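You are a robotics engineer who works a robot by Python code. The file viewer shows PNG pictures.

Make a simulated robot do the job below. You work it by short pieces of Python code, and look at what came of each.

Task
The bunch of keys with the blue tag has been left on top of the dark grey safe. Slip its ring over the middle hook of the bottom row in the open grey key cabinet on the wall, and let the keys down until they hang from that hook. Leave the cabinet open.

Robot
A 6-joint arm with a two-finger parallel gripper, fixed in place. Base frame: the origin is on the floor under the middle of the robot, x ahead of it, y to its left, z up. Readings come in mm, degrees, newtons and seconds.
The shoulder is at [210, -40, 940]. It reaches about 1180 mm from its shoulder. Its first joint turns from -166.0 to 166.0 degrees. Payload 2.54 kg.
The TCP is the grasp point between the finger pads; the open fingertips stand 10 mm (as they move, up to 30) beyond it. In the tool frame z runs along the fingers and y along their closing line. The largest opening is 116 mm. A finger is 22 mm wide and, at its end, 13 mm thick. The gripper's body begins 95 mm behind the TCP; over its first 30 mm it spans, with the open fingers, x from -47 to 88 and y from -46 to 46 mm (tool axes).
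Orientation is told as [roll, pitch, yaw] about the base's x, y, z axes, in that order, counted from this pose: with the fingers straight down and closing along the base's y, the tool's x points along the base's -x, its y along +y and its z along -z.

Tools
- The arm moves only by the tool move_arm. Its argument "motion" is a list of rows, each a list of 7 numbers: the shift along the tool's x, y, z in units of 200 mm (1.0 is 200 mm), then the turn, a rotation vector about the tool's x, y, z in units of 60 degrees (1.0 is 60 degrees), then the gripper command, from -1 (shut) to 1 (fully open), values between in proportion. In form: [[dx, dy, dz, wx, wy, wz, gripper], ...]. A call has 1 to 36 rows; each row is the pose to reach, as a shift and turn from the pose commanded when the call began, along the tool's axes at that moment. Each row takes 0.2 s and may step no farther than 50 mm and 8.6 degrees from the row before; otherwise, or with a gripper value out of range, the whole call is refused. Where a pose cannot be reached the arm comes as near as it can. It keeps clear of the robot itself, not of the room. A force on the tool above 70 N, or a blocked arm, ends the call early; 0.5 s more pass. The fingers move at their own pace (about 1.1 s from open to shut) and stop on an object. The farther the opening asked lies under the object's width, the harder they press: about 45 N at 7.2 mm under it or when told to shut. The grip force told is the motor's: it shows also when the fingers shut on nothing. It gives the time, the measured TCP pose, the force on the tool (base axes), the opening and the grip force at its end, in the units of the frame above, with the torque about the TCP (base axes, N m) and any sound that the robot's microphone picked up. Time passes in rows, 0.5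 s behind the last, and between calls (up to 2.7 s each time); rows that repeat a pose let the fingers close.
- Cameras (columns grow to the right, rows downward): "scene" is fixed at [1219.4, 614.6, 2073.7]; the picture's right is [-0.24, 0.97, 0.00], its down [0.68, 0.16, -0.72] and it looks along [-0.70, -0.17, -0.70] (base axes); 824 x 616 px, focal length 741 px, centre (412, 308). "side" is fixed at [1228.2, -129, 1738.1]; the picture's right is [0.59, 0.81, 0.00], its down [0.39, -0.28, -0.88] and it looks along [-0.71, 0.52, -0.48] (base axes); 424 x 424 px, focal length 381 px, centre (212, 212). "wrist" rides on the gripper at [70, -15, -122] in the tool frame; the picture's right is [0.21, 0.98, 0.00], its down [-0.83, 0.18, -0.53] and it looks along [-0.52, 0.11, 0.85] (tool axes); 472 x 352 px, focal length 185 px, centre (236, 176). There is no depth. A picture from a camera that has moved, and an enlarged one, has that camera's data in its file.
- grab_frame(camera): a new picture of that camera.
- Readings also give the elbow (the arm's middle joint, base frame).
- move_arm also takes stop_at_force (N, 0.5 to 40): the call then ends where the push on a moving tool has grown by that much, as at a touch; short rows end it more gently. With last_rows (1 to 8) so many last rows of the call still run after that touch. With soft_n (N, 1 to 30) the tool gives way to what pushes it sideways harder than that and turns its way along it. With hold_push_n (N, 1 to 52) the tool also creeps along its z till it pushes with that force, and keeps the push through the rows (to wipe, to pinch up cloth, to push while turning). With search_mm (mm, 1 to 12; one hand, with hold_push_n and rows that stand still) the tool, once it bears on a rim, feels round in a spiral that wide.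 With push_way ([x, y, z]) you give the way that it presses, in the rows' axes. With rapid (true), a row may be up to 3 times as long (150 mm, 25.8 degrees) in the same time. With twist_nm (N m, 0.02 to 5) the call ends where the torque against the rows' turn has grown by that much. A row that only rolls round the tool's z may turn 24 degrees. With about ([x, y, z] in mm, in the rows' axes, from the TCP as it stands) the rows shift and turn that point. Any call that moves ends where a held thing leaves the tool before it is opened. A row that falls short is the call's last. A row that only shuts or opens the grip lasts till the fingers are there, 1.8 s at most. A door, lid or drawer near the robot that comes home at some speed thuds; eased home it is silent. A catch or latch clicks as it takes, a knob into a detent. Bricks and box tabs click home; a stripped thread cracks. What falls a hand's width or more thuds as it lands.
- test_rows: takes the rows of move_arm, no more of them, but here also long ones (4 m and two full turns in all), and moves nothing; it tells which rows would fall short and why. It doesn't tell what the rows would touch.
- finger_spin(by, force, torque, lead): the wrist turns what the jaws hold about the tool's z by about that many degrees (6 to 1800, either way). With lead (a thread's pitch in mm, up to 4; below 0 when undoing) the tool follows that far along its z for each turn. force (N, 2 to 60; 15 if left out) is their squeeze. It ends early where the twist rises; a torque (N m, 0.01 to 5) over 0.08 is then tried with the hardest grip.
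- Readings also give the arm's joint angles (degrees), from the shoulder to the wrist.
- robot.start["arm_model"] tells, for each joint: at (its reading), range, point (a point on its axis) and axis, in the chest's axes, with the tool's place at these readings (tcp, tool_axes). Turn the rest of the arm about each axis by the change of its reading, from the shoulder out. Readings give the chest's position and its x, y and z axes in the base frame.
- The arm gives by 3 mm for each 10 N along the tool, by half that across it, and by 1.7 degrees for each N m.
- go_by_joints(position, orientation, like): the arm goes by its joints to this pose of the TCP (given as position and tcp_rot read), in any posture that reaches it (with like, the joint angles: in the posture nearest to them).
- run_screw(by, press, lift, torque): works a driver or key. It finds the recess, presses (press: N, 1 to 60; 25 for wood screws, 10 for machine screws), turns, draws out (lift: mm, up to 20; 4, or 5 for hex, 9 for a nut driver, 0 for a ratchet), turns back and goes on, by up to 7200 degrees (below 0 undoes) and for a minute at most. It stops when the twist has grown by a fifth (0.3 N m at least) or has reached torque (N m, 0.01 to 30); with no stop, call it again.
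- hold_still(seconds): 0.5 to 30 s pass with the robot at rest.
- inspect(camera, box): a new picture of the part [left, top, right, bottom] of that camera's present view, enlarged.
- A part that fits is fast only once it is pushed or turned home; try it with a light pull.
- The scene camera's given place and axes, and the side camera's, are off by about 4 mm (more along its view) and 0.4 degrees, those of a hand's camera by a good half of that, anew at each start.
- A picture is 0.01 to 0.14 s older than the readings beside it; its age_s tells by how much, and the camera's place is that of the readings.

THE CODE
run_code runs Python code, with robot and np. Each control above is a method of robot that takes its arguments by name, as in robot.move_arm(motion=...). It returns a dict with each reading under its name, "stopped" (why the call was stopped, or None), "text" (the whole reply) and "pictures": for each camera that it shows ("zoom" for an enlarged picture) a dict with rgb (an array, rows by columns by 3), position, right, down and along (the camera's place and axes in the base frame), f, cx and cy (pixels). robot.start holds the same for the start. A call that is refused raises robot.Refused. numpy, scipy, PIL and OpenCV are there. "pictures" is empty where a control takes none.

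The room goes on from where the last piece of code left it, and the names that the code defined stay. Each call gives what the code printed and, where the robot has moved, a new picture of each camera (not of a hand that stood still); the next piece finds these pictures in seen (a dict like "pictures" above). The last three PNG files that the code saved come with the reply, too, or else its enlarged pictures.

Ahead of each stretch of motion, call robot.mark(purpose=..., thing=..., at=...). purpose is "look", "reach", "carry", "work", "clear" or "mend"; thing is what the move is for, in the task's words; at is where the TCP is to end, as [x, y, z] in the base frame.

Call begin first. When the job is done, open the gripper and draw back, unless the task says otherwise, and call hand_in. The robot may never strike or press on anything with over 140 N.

Request:
begin()

```text
The code runs in /workdir/runs/start0.
t: 0.0
position: [839.5, 72.1, 1173.5]
tcp_rot: [-0.1, 0.0, 0.0]
force: [0.1, 1.0, -0.7]
wrist_torque: [-0.02, 0.01, -0.01]
gripper_width: 115.9
grip_force: 0.1
joint angles: [-10.2, 19.5, 0.0, 81.2, 0.0, 90.0, 10.2]
elbow: [354.0, -14.9, 1360.4]
chest position: [211.0, -0.9, 938.7]
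chest axes: [[1.0, 0.0, -0.0009], [0.0, 1.0, -0.0001], [0.0009, 0.0001, 1.0]]
at 0 s; pictures: scene, wrist, side
```

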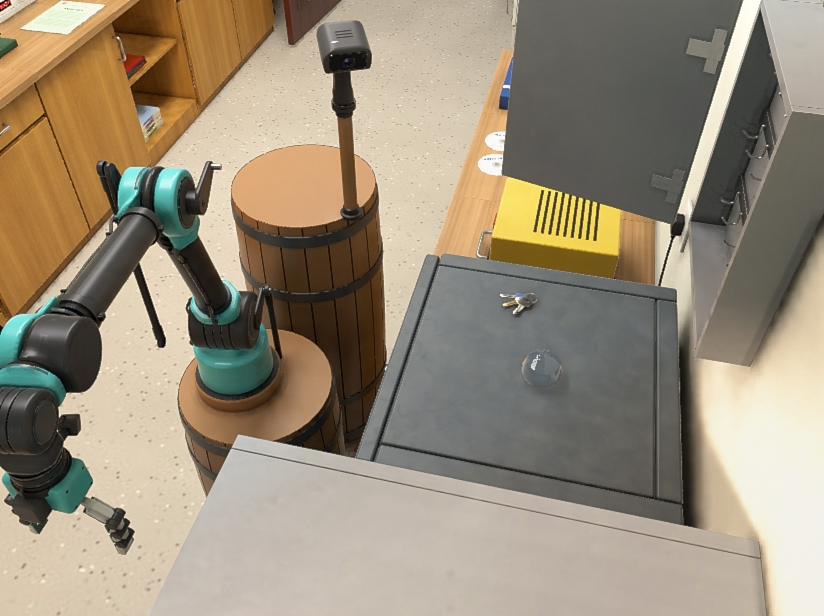

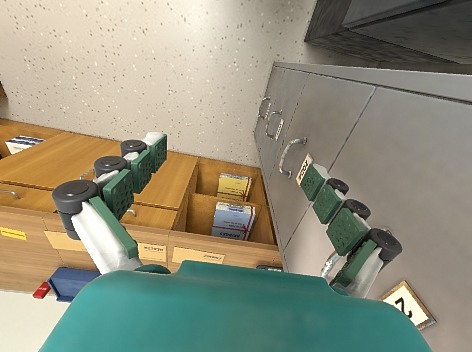

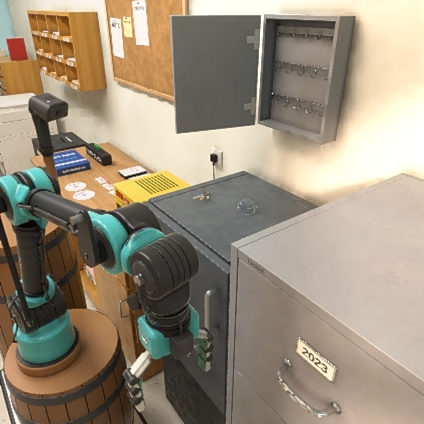

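```python
print(robot.start.keys())
print(robot.start['arm_model'])
for k,v in robot.start['pictures'].items():
    print(k,{a:b for a,b in v.items() if a!='rgb'})
from PIL import Image
def sv(p,name):
    Image.fromarray(np.asarray(p['rgb']).astype(np.uint8)).save(name)
r1=robot.inspect(camera='scene',box=[480,270,560,335]); z1=r1['pictures']['zoom']; sv(z1,'a.png')
r2=robot.inspect(camera='side',box=[250,10,360,150]); z2=r2['pictures']['zoom']; sv(z2,'b.png')
r3=robot.inspect(camera='side',box=[175,175,235,220]); z3=r3['pictures']['zoom']; sv(z3,'c.png')
for z in (z1,z2,z3): print({a:b for a,b in z.items() if a!='rgb'}, z['rgb'].shape)
```

```text
dict_keys(['stopped', 'text', 't', 'position', 'tcp_rot', 'force', 'wrist_torque', 'gripper_width', 'grip_force', 'joint angles', 'elbow', 'chest position', 'chest axes', 'pictures', 'arm_model'])
{'at': [-10.18, 19.51, 0.0, 81.25, 0.01, 89.99, 10.17], 'range': [[-164.0, 164.0], [-52.0, 84.0], [0.0, 0.0], [28.0, 167.0], [-164.0, 164.0], [-115.0, 115.0], [-172.0, 172.0]], 'point': [[-0.7, -40.1, -159.1], [-0.9, -40.1, 0.9], [42.9, -32.2, 126.8], [145.1, -13.8, 420.6], [529.1, 55.2, 481.1], [627.6, 72.9, 481.2], [627.6, 72.9, 416.2]], 'axis': [[0.0009, 0.0001, -1.0], [0.0, 0.0, 0.0], [0.0, 0.0, 0.0], [0.0, 0.0, 0.0], [0.9843, 0.1768, 0.0009], [-0.1768, 0.9842, 0.0], [0.0011, 0.0002, -1.0]], 'slides': [False, False, False, False, False, False, False], 'tcp': [627.8, 72.9, 236.2], 'tool_axes': [[-1.0, -0.0002, -0.0011], [-0.0002, 1.0, 0.0002], [0.0011, 0.0002, -1.0]]}
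scene {'position': array([1219.4,  614.6, 2073.7]), 'right': array([-0.2354,  0.9719,  0.    ]), 'down': array([ 0.6761,  0.1638, -0.7184]), 'along': array([-0.6982, -0.1691, -0.6957]), 'f': 740.6, 'cx': 412.0, 'cy': 308.0, 'age_s': 0.089}
wrist {'position': array([ 769.2,   58.3, 1294.8]), 'right': array([-2.137e-01,  9.769e-01,  8.000e-04]), 'down': array([0.8265, 0.1804, 0.5332]), 'along': array([ 0.5207,  0.1146, -0.846 ]), 'f': 184.9, 'cx': 236.0, 'cy': 176.0, 'age_s': 0.03}
side {'position': array([1228.2, -129. , 1738.1]), 'right': array([0.5885, 0.8085, 0.    ]), 'down': array([ 0.3875, -0.282 , -0.8777]), 'along': array([-0.7096,  0.5165, -0.4792]), 'f': 380.8, 'cx': 212.0, 'cy': 212.0, 'age_s': 0.091}
{'position': array([1219.4,  614.6, 2073.7]), 'right': array([-0.2354,  0.9719,  0.    ]), 'down': array([ 0.6761,  0.1638, -0.7184]), 'along': array([-0.6982, -0.1691, -0.6957]), 'f': 7018.9, 'cx': -611.5, 'cy': 360.1, 'age_s': 0.089} (616, 824, 3)
{'position': array([1228.2, -129. , 1738.1]), 'right': array([0.5885, 0.8085, 0.    ]), 'down': array([ 0.3875, -0.282 , -0.8777]), 'along': array([-0.7096,  0.5165, -0.4792]), 'f': 1153.4, 'cx': -69.7, 'cy': 611.8, 'age_s': 0.091} (424, 424, 3)
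{'position': array([1228.2, -129. , 1738.1]), 'right': array([0.5885, 0.8085, 0.    ]), 'down': array([ 0.3875, -0.282 , -0.8777]), 'along': array([-0.7096,  0.5165, -0.4792]), 'f': 2691.3, 'cx': 261.5, 'cy': 314.5, 'age_s': 0.091} (424, 424, 3)
at 0 s; pictures: a.png, b.png, c.png
```

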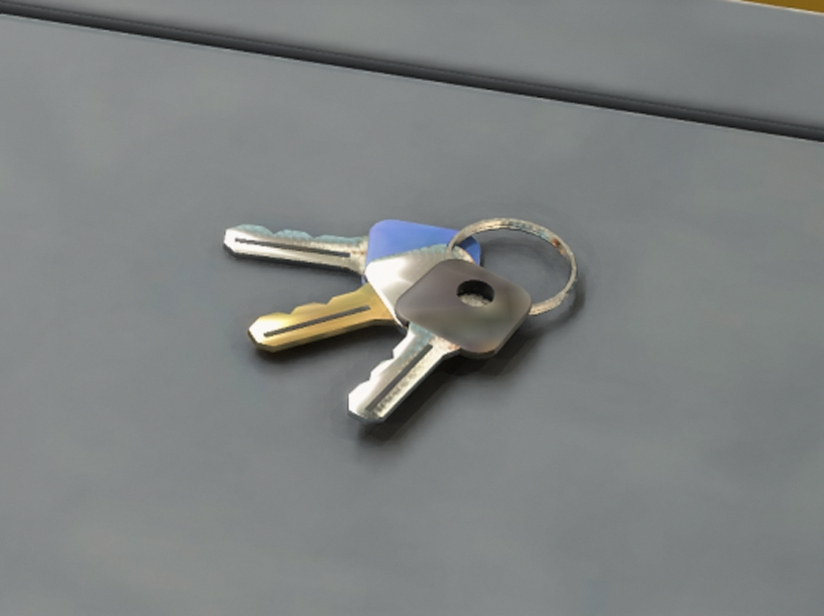

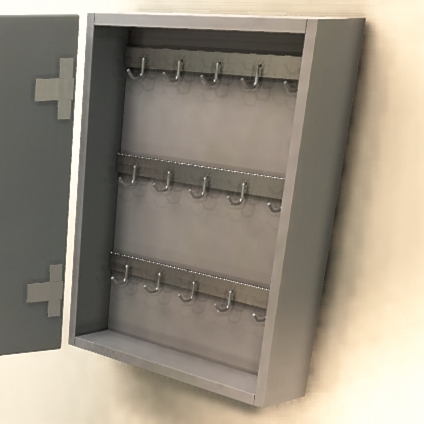

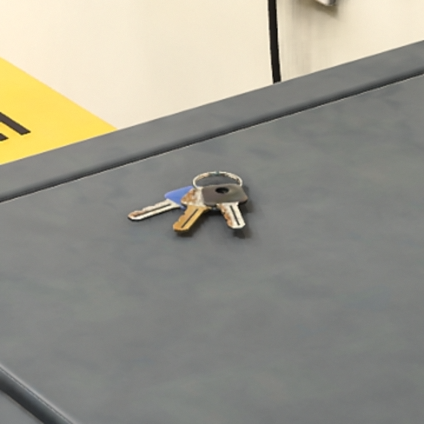

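```python
r=robot.inspect(camera='side',box=[265,80,335,130]); zs=r['pictures']['zoom']; sv(zs,'a.png')
r=robot.inspect(camera='scene',box=[680,110,810,290]); zc=r['pictures']['zoom']; sv(zc,'b.png')
r=robot.inspect(camera='scene',box=[700,180,770,260]); zc2=r['pictures']['zoom']; sv(zc2,'c.png')
for z in (zs,zc,zc2): print({a:b for a,b in z.items() if a!='rgb'}, z['rgb'].shape)
```

```text
{'position': array([1228.2, -129. , 1738.1]), 'right': array([0.5885, 0.8085, 0.    ]), 'down': array([ 0.3875, -0.282 , -0.8777]), 'along': array([-0.7096,  0.5165, -0.4792]), 'f': 2306.8, 'cx': -321.0, 'cy': 860.1, 'age_s': 0.091} (424, 424, 3)
{'position': array([1219.4,  614.6, 2073.7]), 'right': array([-0.2354,  0.9719,  0.    ]), 'down': array([ 0.6761,  0.1638, -0.7184]), 'along': array([-0.6982, -0.1691, -0.6957]), 'f': 2534.6, 'cx': -586.0, 'cy': 677.6, 'age_s': 0.089} (616, 824, 3)
{'position': array([1219.4,  614.6, 2073.7]), 'right': array([-0.2354,  0.9719,  0.    ]), 'down': array([ 0.6761,  0.1638, -0.7184]), 'along': array([-0.6982, -0.1691, -0.6957]), 'f': 5702.9, 'cx': -2075.1, 'cy': 985.6, 'age_s': 0.089} (616, 824, 3)
at 0 s; pictures: a.png, b.png, c.png
```

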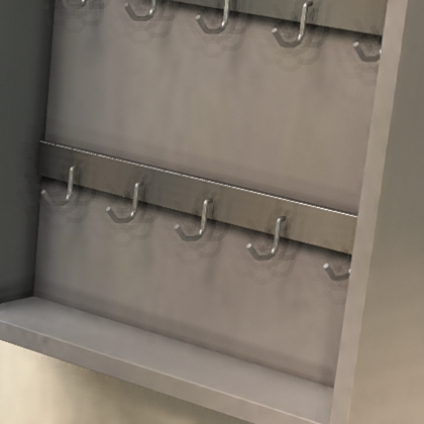

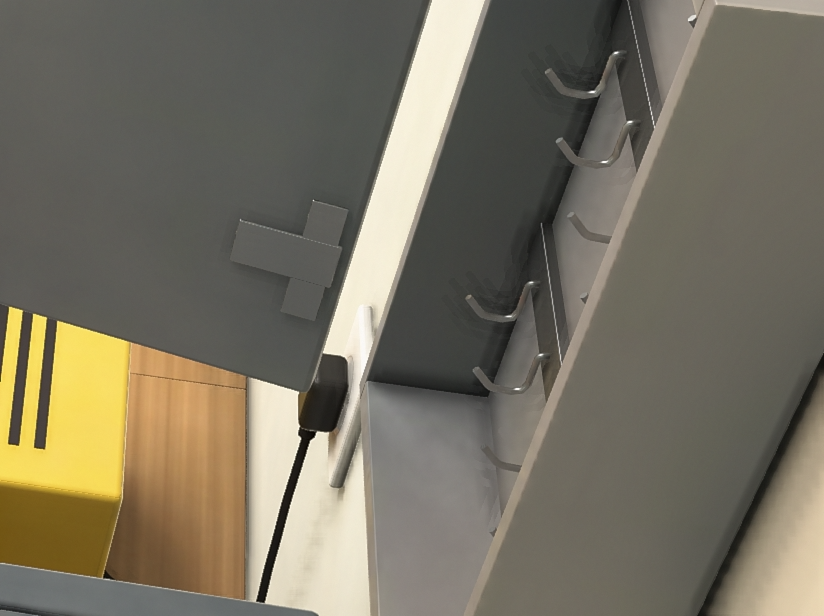

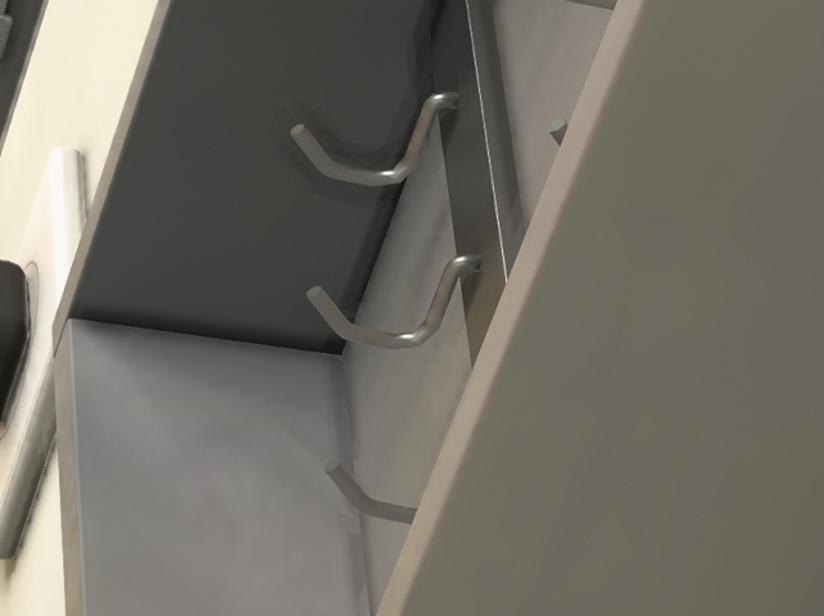

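```python
def ray(p,u,v):
    d=np.array(p['along'])+np.array(p['right'])*(u-p['cx'])/p['f']+np.array(p['down'])*(v-p['cy'])/p['f']
    return np.array(p['position'],float), d/np.linalg.norm(d)
def tri(*obs):
    A=np.zeros((3,3));b=np.zeros(3);R=[]
    for p,u,v in obs:
        o,d=ray(p,u,v);M=np.eye(3)-np.outer(d,d);A+=M;b+=M@o;R.append((o,M))
    X=np.linalg.solve(A,b)
    return X.round(1),[round(float(np.linalg.norm(M@(X-o))),1) for o,M in R]
def proj(p,X):
    d=np.array(X,float)-p['position']
    return np.array([p['cx']+p['f']*(d@p['right'])/(d@p['along']),p['cy']+p['f']*(d@p['down'])/(d@p['along'])])
def onplane(p,u,v,ax,val):
    o,d=ray(p,u,v);return (o+d*(val-o[ax])/d[ax]).round(1)
print('tips')
print(tri((zc2,297,130),(zs,43,192)))
print(tri((zc2,314,291),(zs,108,209)))
print(tri((zc2,332,466),(zs,177,227)))
print('roots')
print(tri((zc2,457,100),(zs,75,167)))
print(tri((zc2,478,263),(zs,141,183)))
print('cab inner corner back', tri((zc2,343,354),(zs,33,296)))
print('keys')
print('tip blue',tri((z1,225,238),(z3,128,216)))
print('tip gold',tri((z1,252,338),(z3,177,229)))
print('tip silver',tri((z1,360,412),(z3,238,226)))
print('hole',tri((z1,476,292),(z3,222,190)))
print('ring c',tri((z1,513,266),(z3,218,183)))
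S=robot.start['pictures']
print('safe corner',tri((S['scene'],428,255),(S['side'],146,202)))
print('safe corner2',tri((S['scene'],677,290),(S['side'],245,171)))
print('dome',tri((S['scene'],542,368),(S['side'],247,206)))
print('filing corner',tri((S['scene'],238,435),(S['side'],232,244)))
print('filing corner2',tri((S['scene'],759,541),(S['side'],402,174)))
print('door corner',tri((S['scene'],503,175),(S['side'],176,133)))
print('door corner hinge',tri((S['scene'],671,223),(S['side'],255,124)))
print('cab front bottom right',tri((S['scene'],696,357),(S['side'],320,144)))
print('cab back bottom right',tri((S['scene'],750,365),(S['side'],336,141)))
print('cab front top right',tri((S['scene'],792,112),(S['side'],339,16)))
```

```text
tips
(array([ 251.1,  842.5, 1437.8]), [1.4, 1.4])
(array([ 303. ,  842.7, 1437.8]), [1.7, 1.7])
(array([ 355.2,  843. , 1437.7]), [1.8, 1.8])
roots
(array([ 250. ,  868.3, 1448.5]), [1.2, 1.2])
(array([ 302.8,  868.1, 1448.8]), [1.4, 1.4])
cab inner corner back (array([ 218.2,  873.2, 1365.3]), [1.5, 1.5])
keys
tip blue (array([ 197.1,  537. , 1126.6]), [0.6, 0.6])
tip gold (array([ 226.7,  546.7, 1128.6]), [0.9, 0.9])
tip silver (array([ 246. ,  570.3, 1131.6]), [1.4, 1.4])
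hole (array([ 207.5,  587.6, 1131.6]), [1.5, 1.5])
ring c (array([ 195.6,  593.6, 1129.1]), [1.4, 1.4])
safe corner (array([ 126. ,  383.1, 1131. ]), [4.4, 4.4])
safe corner2 (array([ 103.1,  859.9, 1122.7]), [2.6, 2.6])
dome (array([ 377.7,  633.6, 1143. ]), [2.8, 2.8])
filing corner (array([ 737.1,  276. , 1320.4]), [2.1, 2.1])
filing corner2 (array([ 735.1,  891.8, 1317.9]), [3.7, 3.7])
door corner (array([ 140. ,  513.5, 1354.4]), [1.4, 1.4])
door corner hinge (array([ 224.6,  791.5, 1361. ]), [1.5, 1.5])
cab front bottom right (array([ 497.2,  822.6, 1352.5]), [0.4, 0.4])
cab back bottom right (array([ 502.1,  890. , 1353.8]), [3.8, 3.8])
cab front top right (array([ 501.6,  820.5, 1710.1]), [0.1, 0.1])
at 0 s; pictures: none, as the robot has not moved
```

```python
r=robot.inspect(camera='scene',box=[0,380,160,570]); g1=r['pictures']['zoom']; sv(g1,'a.png')
r=robot.inspect(camera='side',box=[100,225,250,424]); g2=r['pictures']['zoom']; sv(g2,'b.png')
r=robot.inspect(camera='wrist',box=[30,100,430,330]); g3=r['pictures']['zoom']; sv(g3,'c.png')
```

```text
at 0 s; pictures: a.png, b.png, c.png
```

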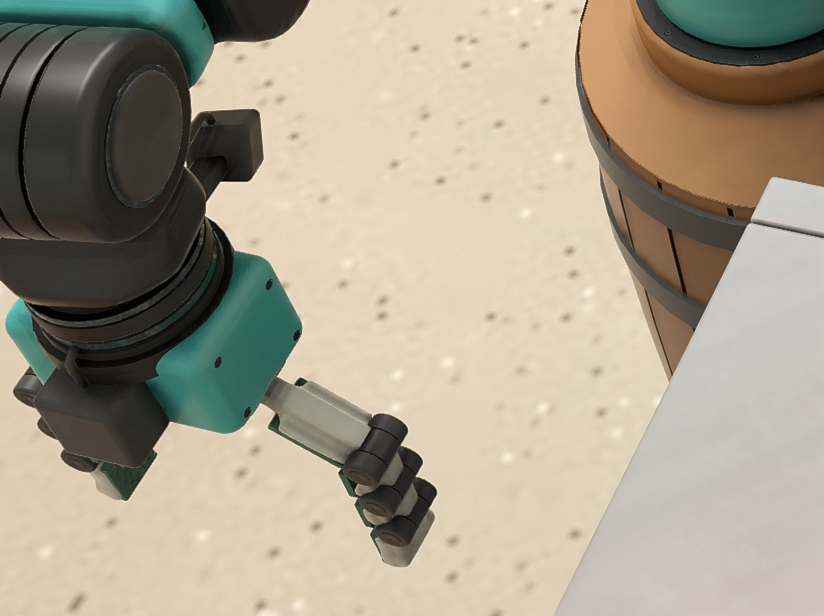

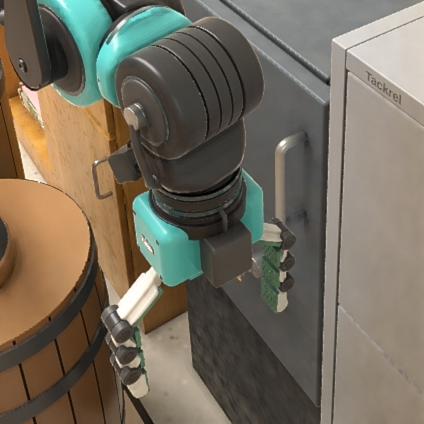

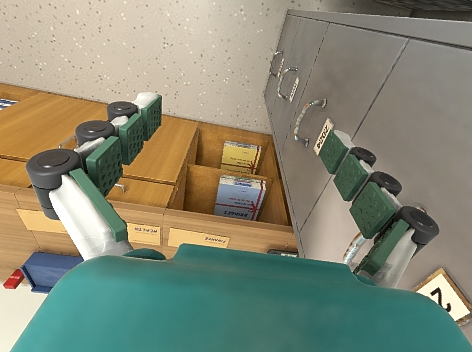

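```python
import cv2
def ortho(p,c,ex,ey,half,s,grid=10):
    n=int(2*half*s)
    a=(np.arange(n)-n/2)/s
    A,B=np.meshgrid(a,-a)
    X=np.array(c,float)+A[...,None]*np.array(ex,float)+B[...,None]*np.array(ey,float)
    d=X-p['position']
    u=p['cx']+p['f']*(d@p['right'])/(d@p['along']); v=p['cy']+p['f']*(d@p['down'])/(d@p['along'])
    im=cv2.remap(np.asarray(p['rgb']).astype(np.uint8),(u-0.5).astype(np.float32),(v-0.5).astype(np.float32),cv2.INTER_CUBIC)
    ov=im.copy()
    for g in np.arange(-int(half//grid)*grid,half+0.1,grid):
        k=int(n/2+g*s); col=(255,0,0) if g==0 else (0,255,255)
        cv2.line(ov,(k,0),(k,n),col,1);cv2.line(ov,(0,k),(n,k),col,1)
    return cv2.addWeighted(im,0.7,ov,0.3,0)
Image.fromarray(ortho(z1,[210,570,1129],[1,0,0],[0,1,0],50,8)).save('a.png')
r=robot.inspect(camera='side',box=[160,0,290,150]); d2=r['pictures']['zoom']; sv(d2,'b.png')
r=robot.inspect(camera='scene',box=[480,0,780,240]); d1=r['pictures']['zoom']; sv(d1,'c.png')
```

```text
at 0 s; pictures: a.png, b.png, c.png
```

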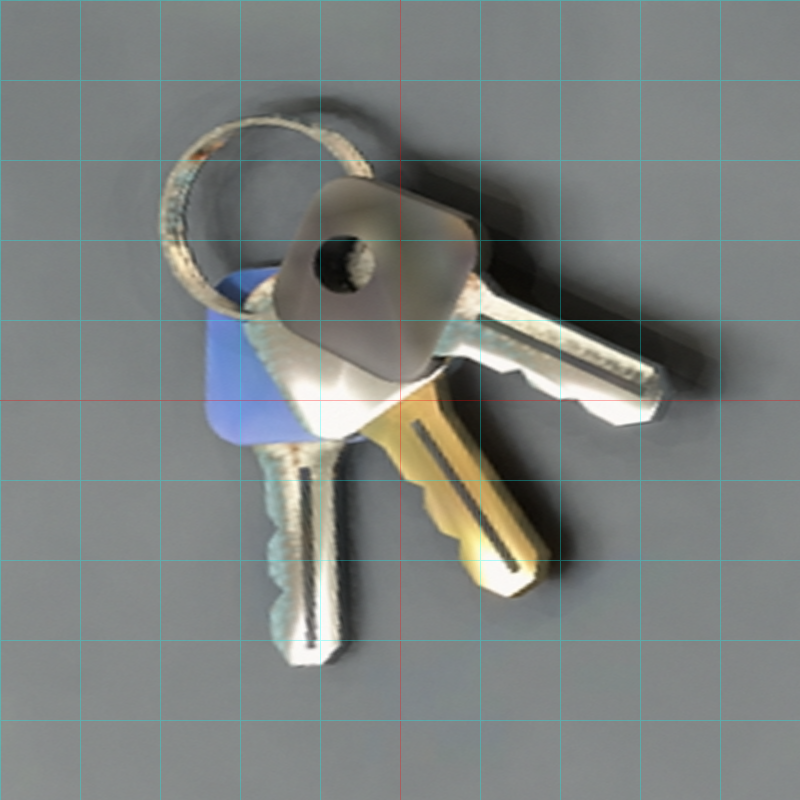

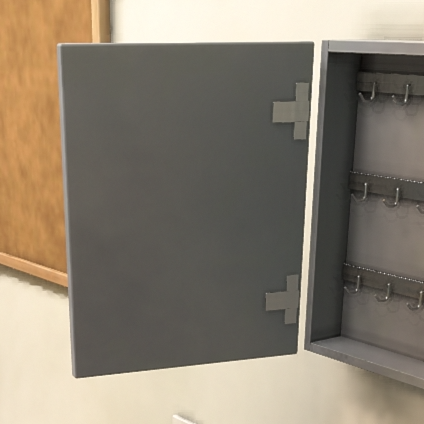

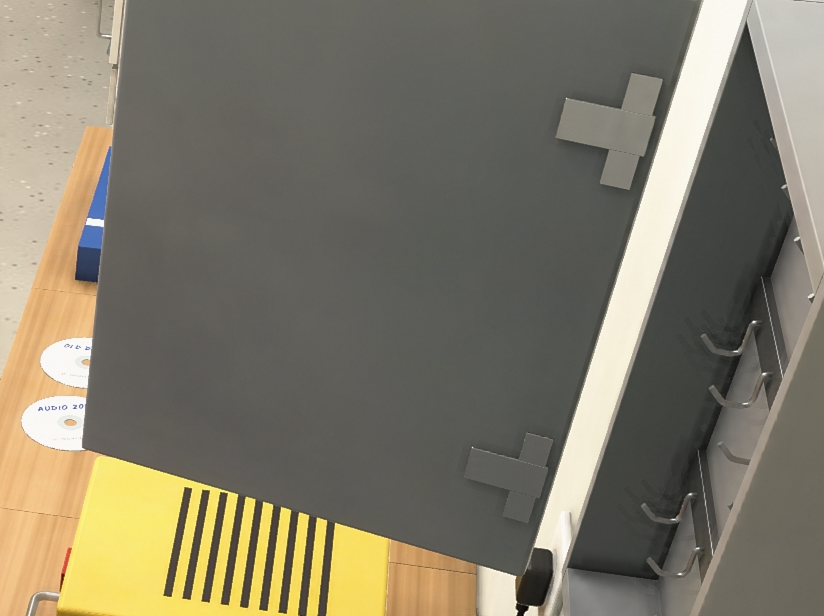

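```python
print('door free bottom',tri((d1,85,449),(d2,76,378)))
print('door hinge bottom',tri((d1,521,577),(d2,297,354)))
print('cab front-left bottom inner',tri((d1,568,569),(d2,311,342)))
# fingertip corner seen by the wrist camera, in the tool frame
from scipy.spatial.transform import Rotation as Rot
R0=np.diag([-1.,1,-1])
def Rof(rpy): return Rot.from_euler('xyz',rpy,degrees=True).as_matrix()@R0
def rpyof(R): return Rot.from_matrix(R@R0.T).as_euler('xyz',degrees=True)
def camtool(p,pos,rpy):
    R=Rof(rpy); q=dict(p); q['position']=R.T@(np.array(p['position'])-pos)
    for k in('right','down','along'): q[k]=R.T@np.array(p[k])
    return q
wt=camtool(g3,robot.start['position'],robot.start['tcp_rot'])
print({a:b for a,b in wt.items() if a!='rgb'})
r=robot.inspect(camera='wrist',box=[100,115,190,205]); g4=r['pictures']['zoom']; sv(g4,'a.png')
r=robot.inspect(camera='wrist',box=[290,150,400,260]); g5=r['pictures']['zoom']; sv(g5,'b.png')
r=robot.inspect(camera='scene',box=[75,490,150,565]); g6=r['pictures']['zoom']; sv(g6,'c.png')
```

```text
door free bottom (array([ 143.1,  513.7, 1354.3]), [0.5, 0.5])
door hinge bottom (array([ 221.1,  795.1, 1355.3]), [1.7, 1.7])
cab front-left bottom inner (array([ 219.7,  820.2, 1365.8]), [0.9, 0.9])
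{'position': array([  70.3       ,  -14.01168731, -121.27572972]), 'right': array([ 0.2137    ,  0.97689712, -0.00250501]), 'down': array([-0.8265    ,  0.17946912, -0.53351405]), 'along': array([-0.5207    ,  0.11607637,  0.8457987 ]), 'f': 218.1, 'cx': 243.1, 'cy': 144.3, 'age_s': 0.03}
at 0 s; pictures: a.png, b.png, c.png
```

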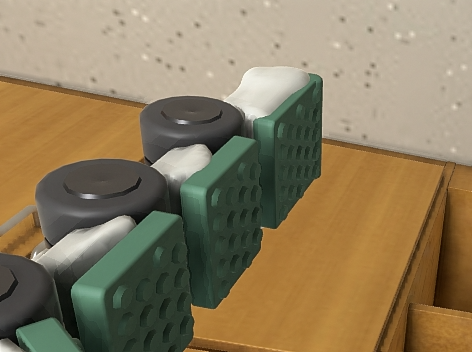

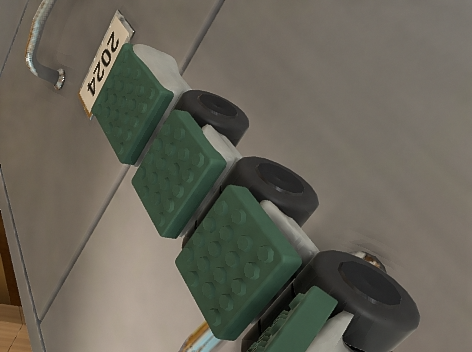

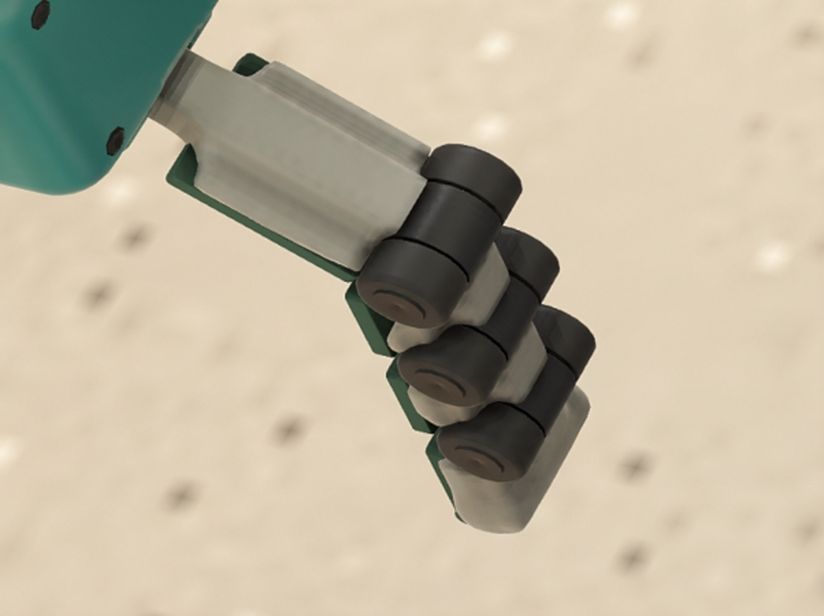

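```python
P0=np.array(robot.start['position']);
w4=camtool(g4,P0,robot.start['tcp_rot']); w5=camtool(g5,P0,robot.start['tcp_rot'])
for uv in [(322,77),(321,172),(274,120),(276,226),(258,142),(261,250),(205,185),(215,307),(181,215)]: print(uv,onplane(w4,*uv,1,-58))
for uv in [(125,45),(91,113),(168,93),(130,164),(174,113),(133,180),(220,165),(170,237),(229,188),(290,262)]: print(uv,onplane(w5,*uv,1,58))
print('knuckle',onplane(camtool(g3,P0,robot.start['tcp_rot']),53,158,0,13))
def rows_from(pos,R,poses):
    out=[]
    for p,Q,g in poses:
        out.append(list(R.T@(np.array(p)-pos)/200)+list(Rot.from_matrix(R.T@Q).as_rotvec(degrees=True)/60)+[g])
    return [[float(x) for x in r] for r in out]
def graspR(az,tilt):
    # az: direction (deg, base) from the keys to the ring ; tilt: hand leans back over the keys
    e=np.array([np.cos(np.radians(az)),np.sin(np.radians(az)),0]);t=np.radians(tilt)
    z=np.array([0,0,-1.])*np.cos(t)+e*np.sin(t); x=e*np.cos(t)+np.array([0,0,1.])*np.sin(t)
    return np.column_stack([x,np.cross(z,x),z])
def hangR(up,yaw=0):
    t=np.radians(up); e=np.array([np.sin(np.radians(yaw)),np.cos(np.radians(yaw)),0])
    z=e*np.cos(t)+np.array([0,0,1.])*np.sin(t); x=-e*np.sin(t)+np.array([0,0,1.])*np.cos(t)
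    return np.column_stack([x,np.cross(z,x),z])
Rs=Rof(robot.start['tcp_rot'])
for tilt in (0,10,15,20,30):
    Rg=graspR(123,tilt)
    r=robot.test_rows(motion=rows_from(P0,Rs,[([560,150,1330],graspR(160,tilt/2),0),([260,500,1250],Rg,0),([205,580,1152],Rg,0),([300,620,1300],graspR(100,45),0),([355,760,1420],hangR(0),0),([355,825,1410],hangR(0),0)]))
    print(tilt,r['text'])
```

```text
(322, 77) [  7.  -58.   25.9]
(321, 172) [-16.3 -58.   26.6]
(274, 120) [  8.8 -58.   -1.4]
(276, 226) [-13.7 -58.   -1.3]
(258, 142) [  7.9 -58.   -8.8]
(261, 250) [-14.3 -58.   -8.9]
(205, 185) [ 10.2 -58.  -28.4]
(215, 307) [-12.8 -58.  -28.1]
(181, 215) [  9.5 -58.  -35.8]
(125, 45) [15.1 58.   6.1]
(91, 113) [-5.9 58.   6.3]
(168, 93) [ 16.8  58.  -18. ]
(130, 164) [ -2.3  58.  -18.6]
(174, 113) [ 15.1  58.  -22.9]
(133, 180) [ -3.8  58.  -22.4]
(220, 165) [ 16.6  58.  -40.9]
(170, 237) [ -2.1  58.  -40.6]
(229, 188) [ 15.3  58.  -45.5]
(290, 262) [ 16.4  58.  -62.4]
knuckle [ 13.  -68.7 -59.8]
0 every row is in reach
10 every row is in reach
15 every row is in reach
20 every row is in reach
30 every row is in reach
at 0 s; pictures: scene, wrist, side
```

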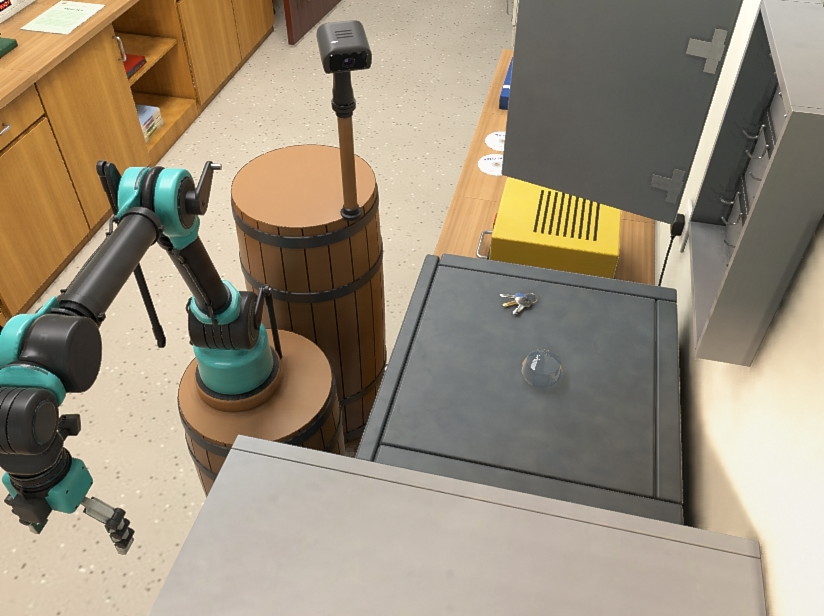

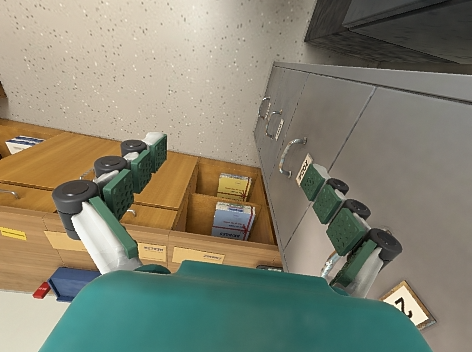

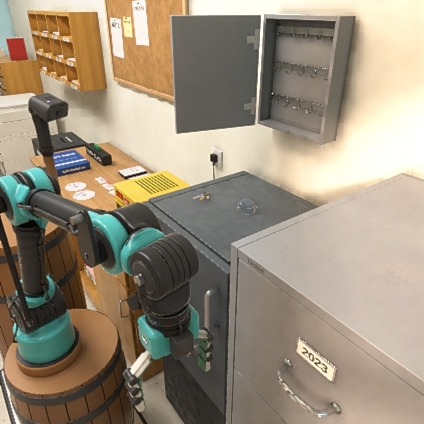

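```python
def online(p,u,v,P,D):
    o,d=ray(p,u,v);D=np.array(D,float);P=np.array(P,float)
    t=np.linalg.lstsq(np.column_stack([D,-d]),o-P,rcond=None)[0]
    return round(t[0],1), round(np.linalg.norm(P+t[0]*D-o-t[1]*d),1)
W=P0+[0,0,245]
print('cap +y',online(g1,145,135,W,[-0.1768,0.9842,0]))
print('cap -y',online(g2,133,117,W,[-0.1768,0.9842,0]))
print('cam in g1',proj(g1,S['wrist']['position']),'g2',proj(g2,S['wrist']['position']))
print('bracket',tri((g1,235,140),(g2,122,165)))
print('bracket ring',onplane(g2,95,180,1,55))
print('box',tri((g1,105,410),(g2,228,245)))
print('TCP',proj(g1,P0),proj(g2,P0),'W',proj(g1,W),proj(g2,W))
print('hook2 profile');
for uv in [(314,291),(350,333),(385,341),(412,339),(430,328),(452,272),(463,263),(478,263)]: print(onplane(zc2,*uv,0,303))
print('hook3 profile')
for uv in [(332,466),(368,507),(410,516)]: print(onplane(zc2,*uv,0,355.2))
r=robot.inspect(camera='scene',box=[495,285,545,322]); z4=r['pictures']['zoom']; sv(z4,'a.png')
r=robot.inspect(camera='side',box=[188,186,214,208]); z5=r['pictures']['zoom']; sv(z5,'b.png')
r=robot.inspect(camera='scene',box=[0,290,200,500]); sv(r['pictures']['zoom'],'c.png'); g7=r['pictures']['zoom']
```

```text
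cap +y (np.float64(35.4), np.float64(2.0))
cap -y (np.float64(-46.4), np.float64(0.6))
cam in g1 [237.30900346 181.15110213] g2 [139.10961026 174.74646706]
bracket (array([ 755.1,   50.4, 1299.6]), [0.8, 0.8])
bracket ring [ 672.7   55.  1218.4]
box (array([ 875.5,   73.3, 1302. ]), [0.5, 0.5])
TCP [266.48192172 501.65208705] [208.24245768 331.94860138] W [ 42.26534902 135.82861706] [190.05210128  83.7391243 ]
hook2 profile
[ 303.   841.9 1439.7]
[ 303.   850.5 1431.7]
[ 303.   856.9 1431. ]
[ 303.   861.3 1432.2]
[ 303.   863.5 1435.2]
[ 303.   863.6 1447.9]
[ 303.   864.9 1450.1]
[ 303.   867.3 1450.6]
hook3 profile
[ 355.2  842.1 1439.8]
[ 355.2  850.4 1432. ]
[ 355.2  857.7 1431.4]
at 0 s; pictures: a.png, b.png, c.png
```

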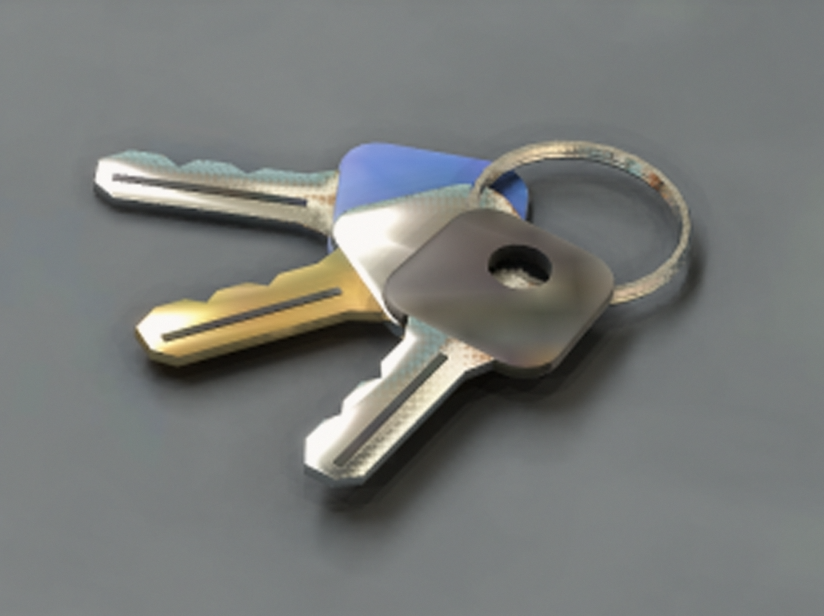

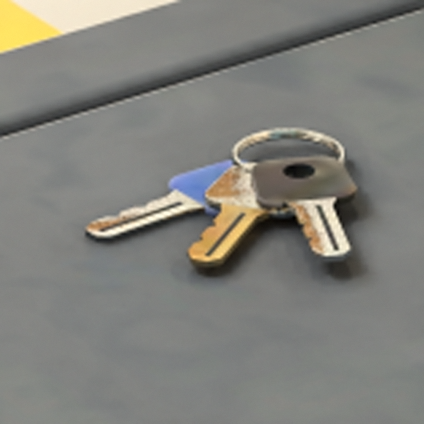

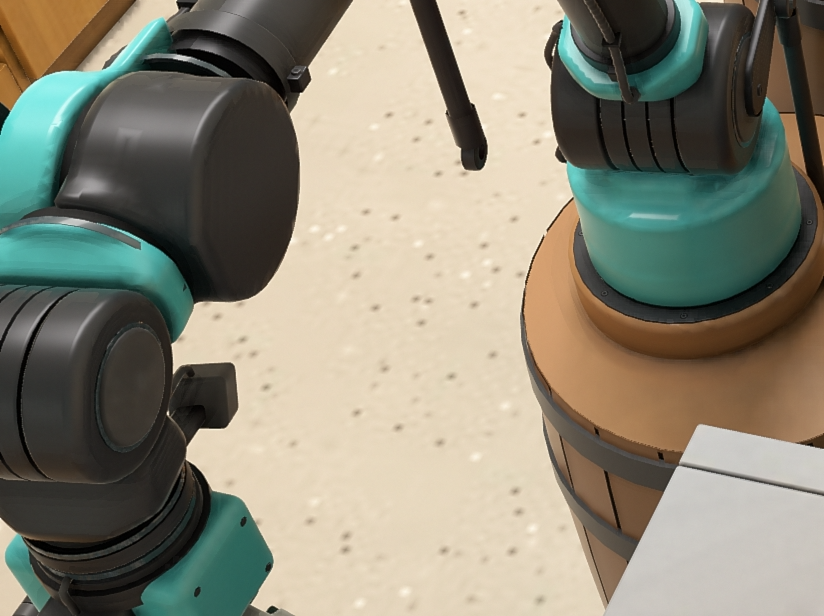

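```python
from scipy.spatial.transform import Slerp
from scipy.optimize import least_squares
SH=np.array([210.1,-41.0,939.6]);L1=445.1;L2=494.0
def ik(p,R):
    W=np.array(p)-245*R[:,2]; d=W-SH; az=np.arctan2(d[1],d[0]); r=np.hypot(d[0],d[1]); D=np.linalg.norm(d)
    el=np.arctan2(d[2],r)+np.arccos((L1**2+D**2-L2**2)/(2*L1*D))
    h=np.array([np.cos(az),np.sin(az),0]); E=SH+L1*(h*np.cos(el)+np.array([0,0,np.sin(el)]))
    f=(W-E)/L2; lf=np.array([-np.sin(az),np.cos(az),0]); dn=np.cross(lf,f)
    z=R[:,2]; j5=np.arccos(z@f); j4=np.arctan2(z@lf,z@dn)
    a5=np.cross(f,z);a5/=np.linalg.norm(a5)
    j6=np.arctan2(np.cross(a5,R[:,1])@z,a5@R[:,1])
    return np.degrees([-az,np.pi/2-el,j4,j5,j6]).round(0),E,W,a5
print(ik(P0,Rs)[0])
def bez(Ps,t):
    Ps=[np.array(p,float) for p in Ps]
    while len(Ps)>1: Ps=[a*(1-t)+b*t for a,b in zip(Ps[:-1],Ps[1:])]
    return Ps[0]
def ease(n,a=0.25,b=0.35):
    t=(np.arange(n*20)+.5)/(n*20)
    v=np.minimum(1,np.minimum(np.sin(np.minimum(t/a,1)*np.pi/2),np.sin(np.minimum((1-t)/b,1)*np.pi/2)))
    s=np.cumsum(v);s/=s[-1];return s[19::20]
def path(Ps,Ra,Rb,ga,gb,n,rot=(0,1),gr=(0,1),a=0.25,b=0.35):
    T=np.linspace(0,1,400);C=np.array([bez(Ps,t) for t in T]);L=np.r_[0,np.cumsum(np.linalg.norm(np.diff(C,axis=0),axis=1))];L/=L[-1]
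    sl=Slerp([0,1],Rot.from_matrix([Ra,Rb]));out=[]
    for s in ease(n,a,b):
        u=np.clip((s-rot[0])/(rot[1]-rot[0]),0,1);w=np.clip((s-gr[0])/(gr[1]-gr[0]),0,1)
        out.append((bez(Ps,np.interp(s,L,T)),sl(u).as_matrix(),ga+(gb-ga)*w))
    return out
DA=np.array([143,514.]);DB=np.array([221,795.])
def ddoor(X):
    t=np.clip((X[:2]-DA)@(DB-DA)/((DB-DA)@(DB-DA)),0,1);h=np.linalg.norm(X[:2]-DA-t*(DB-DA));return np.hypot(h,max(0,1354-X[2]))
def dfile(X): return np.linalg.norm([max(0,735-X[0]),max(0,250-X[1]),max(0,X[2]-1322)])
def check(ps,step=1):
    for i,(p,R,g) in list(enumerate(ps))[::step]:
        j,E,W,a5=ik(p,R);f=(W-E)/L2
        sp=[(W,48),(W+65*R[:,2],42),(W-70*f,58),(W-140*f,80),(W-300*f,45),(p+R@[75,-15,-125],22),(p+R@[0,0,-110],60),(p+R@[0,0,-40],40+20*(g+1))]
        print(i,p.round(0),j,'door',round(min(ddoor(X)-r for X,r in sp)),'file',round(min(dfile(X)-r for X,r in sp)))
AZ=123;e=np.array([np.cos(np.radians(AZ)),np.sin(np.radians(AZ)),0])
Rg=graspR(AZ,7)
ring=np.array([195.3,593.2,1124.]);G=ring-17*e-27*Rg[:,2]
print('G',G);check([(G,Rg,0)])
Hv=G+np.array([0,0,30.])-12*e
ps=path([P0,[600,130,1215],[330,390,1235],Hv],Rs,Rg,1,0,28,rot=(0,0.92),gr=(0,0.5))
check(ps)
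for up in(0,-8,-15): check([(np.array([355,828,1412.]),hangR(up),-1)])
m=rows_from(P0,Rs,ps);print(robot.test_rows(motion=m)['text'])
print(max(np.linalg.norm(a[0]-b[0]) for a,b in zip(ps[:-1],ps[1:])))
```

```text
[-10.  20.  -0.  97.  10.]
G [ 206.35098324  576.1829781  1150.79874609]
0 [ 206.  576. 1151.] [-89.  13.   4.  87. 146.] door 19 file 440
0 [ 836.   73. 1174.] [-10.  19.  -0.  97.  11.] door 591 file 97
1 [ 824.   76. 1176.] [-11.  18.   0.  97.  12.] door 583 file 95
2 [ 805.   82. 1179.] [-12.  15.   0.  97.  14.] door 572 file 90
3 [ 780.   90. 1183.] [-13.  12.   0.  97.  18.] door 557 file 83
4 [ 751.  102. 1188.] [-15.   9.   1.  97.  22.] door 541 file 73
5 [ 719.  116. 1192.] [-17.   6.   1.  97.  27.] door 524 file 62
6 [ 687.  132. 1196.] [-19.   3.   1.  98.  32.] door 509 file 55
7 [ 654.  151. 1200.] [-23.  -0.   2.  98.  38.] door 494 file 58
8 [ 623.  170. 1203.] [-26.  -3.   2.  99.  45.] door 468 file 69
9 [ 591.  190. 1206.] [-30.  -5.   2.  99.  51.] door 443 file 88
10 [ 561.  212. 1209.] [-34.  -7.   3.  99.  58.] door 419 file 112
11 [ 531.  234. 1211.] [-39.  -8.   3.  99.  66.] door 393 file 140
12 [ 502.  257. 1212.] [-43.  -9.   4.  99.  74.] door 355 file 168
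13 [ 473.  281. 1213.] [-48.  -9.   4.  99.  81.] door 318 file 196
14 [ 445.  305. 1214.] [-53.  -9.   4.  99.  89.] door 280 file 224
15 [ 417.  331. 1214.] [-58.  -9.   5.  98.  97.] door 243 file 251
16 [ 390.  356. 1213.] [-63.  -8.   5.  97. 104.] door 206 file 278
17 [ 364.  383. 1212.] [-67.  -6.   5.  96. 112.] door 170 file 304
18 [ 338.  410. 1210.] [-72.  -4.   5.  95. 119.] door 136 file 330
19 [ 314.  437. 1207.] [-75.  -2.   5.  94. 125.] door 105 file 354
20 [ 291.  463. 1203.] [-79.   0.   5.  93. 131.] door 78 file 376
21 [ 271.  487. 1199.] [-81.   3.   5.  92. 136.] door 55 file 397
22 [ 253.  510. 1195.] [-84.   5.   4.  91. 140.] door 37 file 411
23 [ 239.  529. 1191.] [-85.   7.   4.  91. 143.] door 23 file 421
24 [ 227.  545. 1187.] [-87.   9.   4.  90. 144.] door 17 file 428
25 [ 219.  557. 1184.] [-87.  11.   4.  90. 145.] door 16 file 434
26 [ 214.  564. 1182.] [-88.  11.   4.  90. 145.] door 17 file 437
27 [ 213.  566. 1181.] [-88.  12.   4.  90. 145.] door 18 file 438
0 [ 355.  828. 1412.] [-77.  20.  65.  14. 116.] door 90 file 331
0 [ 355.  828. 1412.] [-77.  21.  36.  23. 145.] door 89 file 334
0 [ 355.  828. 1412.] [-77.  23.  24.  32. 156.] door 89 file 338
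every row is in reach
37.32246776534037
at 0 s; pictures: scene, wrist, side
```

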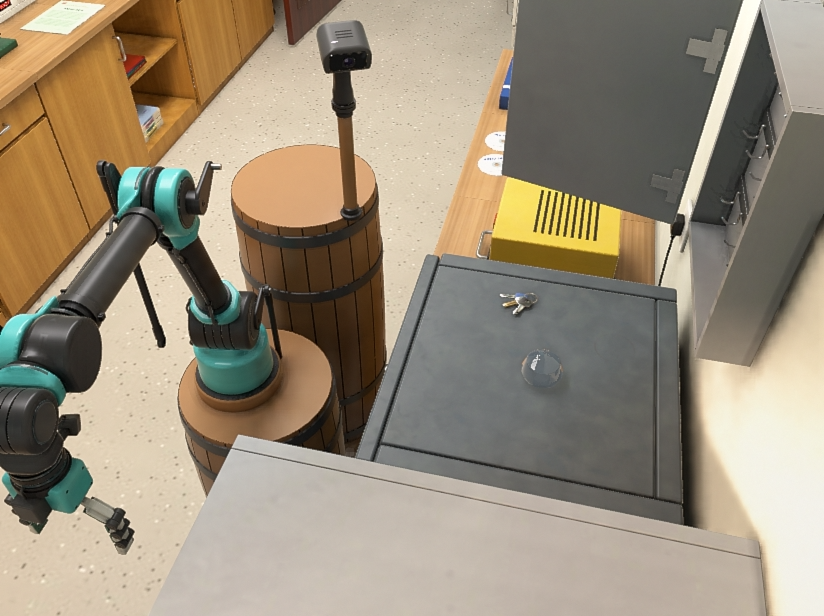

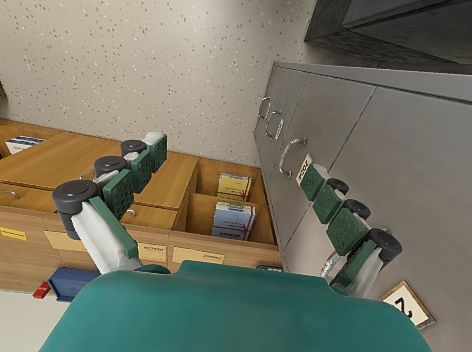

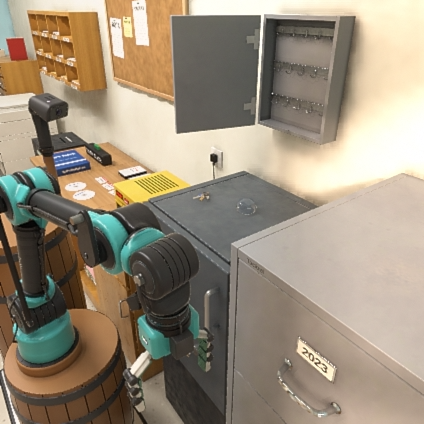

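```python
Hv=G+np.array([0,0,28.])-22*e
g0=-0.03
ps=path([P0,[600,120,1215],[340,375,1230],Hv],Rs,Rg,1,g0,26,rot=(0,0.92),gr=(0,0.5))
robot.mark(purpose='reach',thing='bunch of keys with the blue tag',at=[float(x) for x in G.round(0)])
cmd=[P0.copy(),Rs.copy()]
def go(ps,**k):
    global last
    r=robot.move_arm(motion=rows_from(cmd[0],cmd[1],ps),**k)
    print(r['text']); last=r
    if r['stopped'] is None: cmd[0]=np.array(ps[-1][0],float);cmd[1]=ps[-1][1]
    else: cmd[0]=np.array(r['position'],float);cmd[1]=Rof(r['tcp_rot'])
    return r
r=go(ps); print(Hv,rpyof(Rg))
```

```text
t: 6.5
position: [217.9, 557.4, 1180.0]
tcp_rot: [0.0, 7.0, -56.8]
force: [0.3, 0.3, -0.1]
wrist_torque: [-0.01, 0.01, -0.03]
gripper_width: 55.9
grip_force: 0.2
joint angles: [-87.6, 10.3, 0.0, 83.3, 4.0, 84.2, 144.3]
elbow: [211.6, 41.4, 1377.8]
joints allow a turn about the tool's z of: [20.0, -310.0]
chest position: [211.0, 2.3, 939.3]
chest axes: [[1.0, 0.0, -0.0005], [0.0, 1.0, -0.0011], [0.0005, 0.0011, 1.0]]
[ 218.33304201  557.7322256  1178.79874609] [ 3.18055468e-15  7.00000000e+00 -5.70000000e+01]
at 6 s; pictures: scene, wrist, side
```

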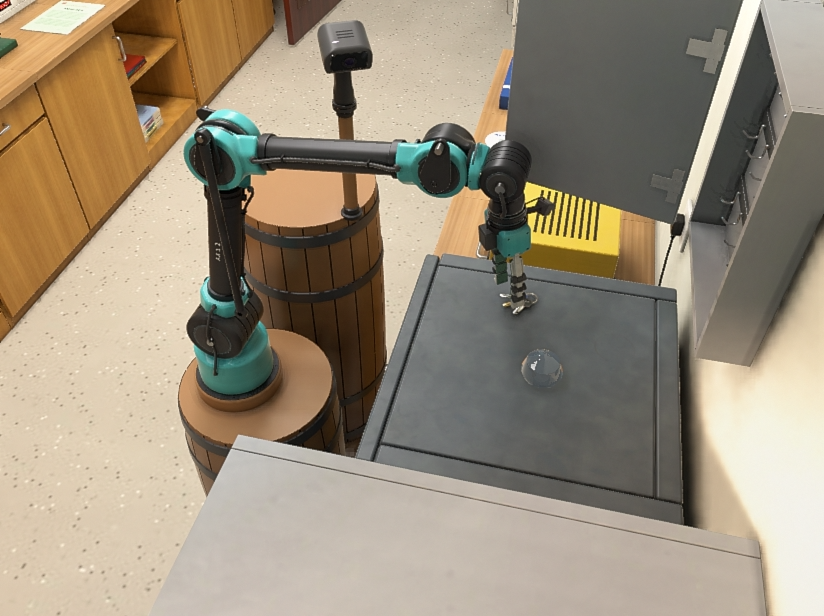

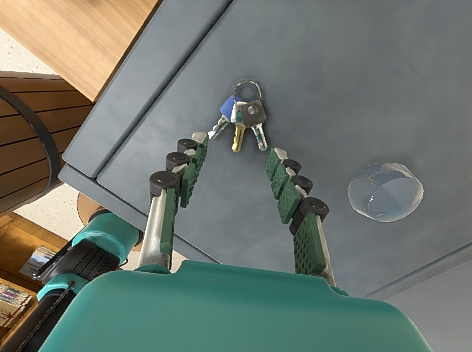

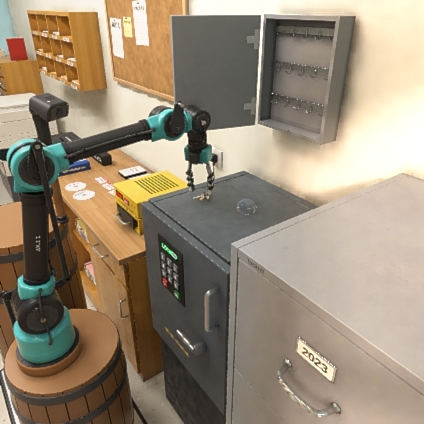

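```python
P1=np.array(last['position']);RP1=last['tcp_rot']
r=robot.inspect(camera='wrist',box=[180,70,310,200]); h1=r['pictures']['zoom']; sv(h1,'a.png')
r=robot.inspect(camera='scene',box=[470,245,570,325]); h2=r['pictures']['zoom']; sv(h2,'b.png')
r=robot.inspect(camera='side',box=[170,150,235,215]); h3=r['pictures']['zoom']; sv(h3,'c.png')
print({a:b for a,b in camtool(h1,P1,RP1).items() if a!='rgb'})
```

```text
{'position': array([  70.04388231,  -15.33464806, -121.36846015]), 'right': array([ 2.14626502e-01,  9.76733333e-01, -7.49193509e-04]), 'down': array([-0.82594866,  0.18116824, -0.53373621]), 'along': array([-0.52108925,  0.11512438,  0.84569891]), 'f': 500.5, 'cx': 211.6, 'cy': 287.0, 'age_s': 0.041}
at 6 s; pictures: a.png, b.png, c.png
```

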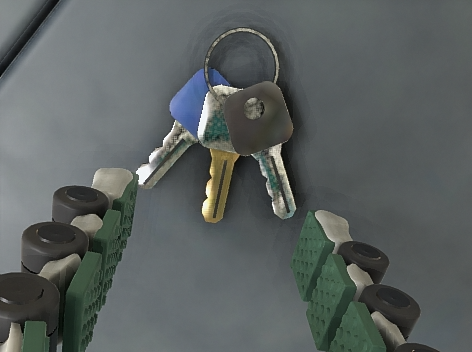

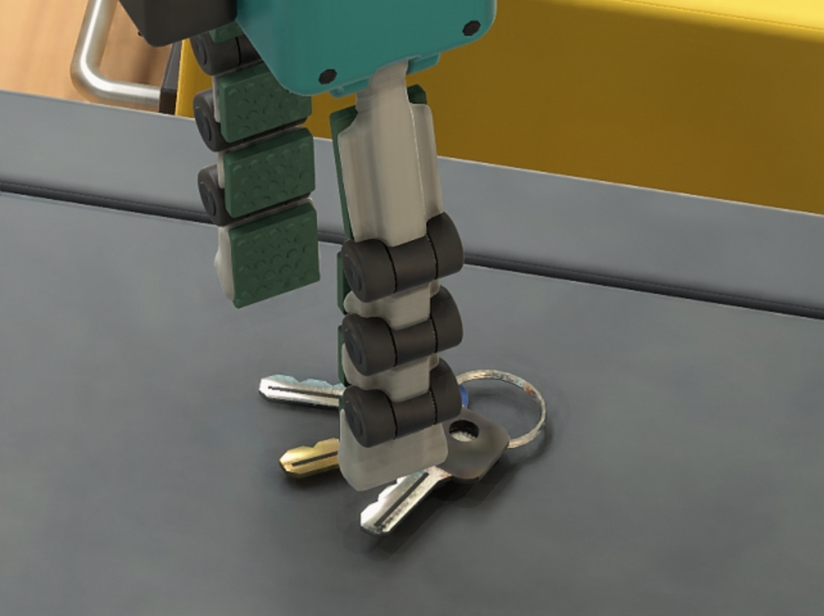

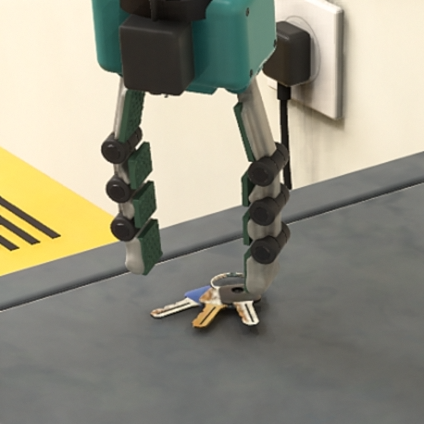

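```python
R1=Rof(RP1)
T=lambda X:(R1.T@(np.array(X)-P1)).round(1)
a,ea=tri((h2,238,307),(h3,146,274));b,eb=tri((h2,319,281),(h3,162,256))
print('left pad corners',a,ea,T(a),b,eb,T(b))
for nm,o in dict(blue=((h2,261,385),(h3,151,314)),gold=((h2,282,463),(h3,196,325)),silver=((h2,368,528),(h3,251,323)),hole=((h2,463,430),(h3,238,290))).items():
    X,er=tri(*o);print(nm,X,er,T(X))
ht=camtool(h1,P1,RP1)
print('wrist: left +x corner',onplane(ht,137,176,0,11),'right +x corner',onplane(ht,310,211,0,11))
print('wrist: left -x corner',onplane(ht,132,230,0,-11),'right -x corner',onplane(ht,292,262,0,-11))
for nm,uv,zz in [('blue',(141,184),1126.6),('gold',(212,222),1128.6),('silver',(285,217),1131.6),('hole',(254,108),1131.6),('ring',(242,65),1129)]:
    X=onplane(h1,*uv,2,zz);print(nm,X,T(X))
r=robot.inspect(camera='wrist',box=[200,72,285,160]); h4=r['pictures']['zoom']; sv(h4,'b.png')
l=np.cross([0,0,-1.],e)
Image.fromarray(ortho(h4,[205,578,1128],l,e,45,9)).save('a.png')
r=robot.inspect(camera='side',box=[140,80,240,180]); sv(r['pictures']['zoom'],'c.png')
```

```text
left pad corners [ 203.1  530.3 1155.4] [1.3, 1.3] [-17.5 -27.2  22.6] [ 191.9  548.1 1157.3] [1.6, 1.6] [  3.6 -26.8  23.3]
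blue [ 196.7  537.3 1126.2] [0.8, 0.8] [-11.7 -28.7  52.8]
gold [ 226.4  546.7 1129.1] [1.3, 1.3] [-19.7   1.3  48.9]
silver [ 245.6  569.8 1131.2] [1.2, 1.2] [-10.7  30.   47.9]
hole [ 208.   587.4 1131.7] [1.7, 1.7] [24.4  8.1 51.7]
wrist: left +x corner [ 11.  -26.6  32.5] right +x corner [11.  31.4 33.4]
wrist: left -x corner [-11. -26.  38.] right -x corner [-11.   32.5  37.4]
blue [ 192.2  548.6 1126.6] [  0.2 -26.3  53.8]
gold [ 220.5  557.2 1128.6] [-7.8  2.1 50.8]
silver [ 237.4  578.3 1131.6] [ 0.9 27.8 48.9]
hole [ 201.2  595.8 1131.6] [35.1  7.1 53.1]
ring [ 188.9  602.1 1129. ] [46.7  0.2 57.1]
at 6 s; pictures: b.png, a.png, c.png
```

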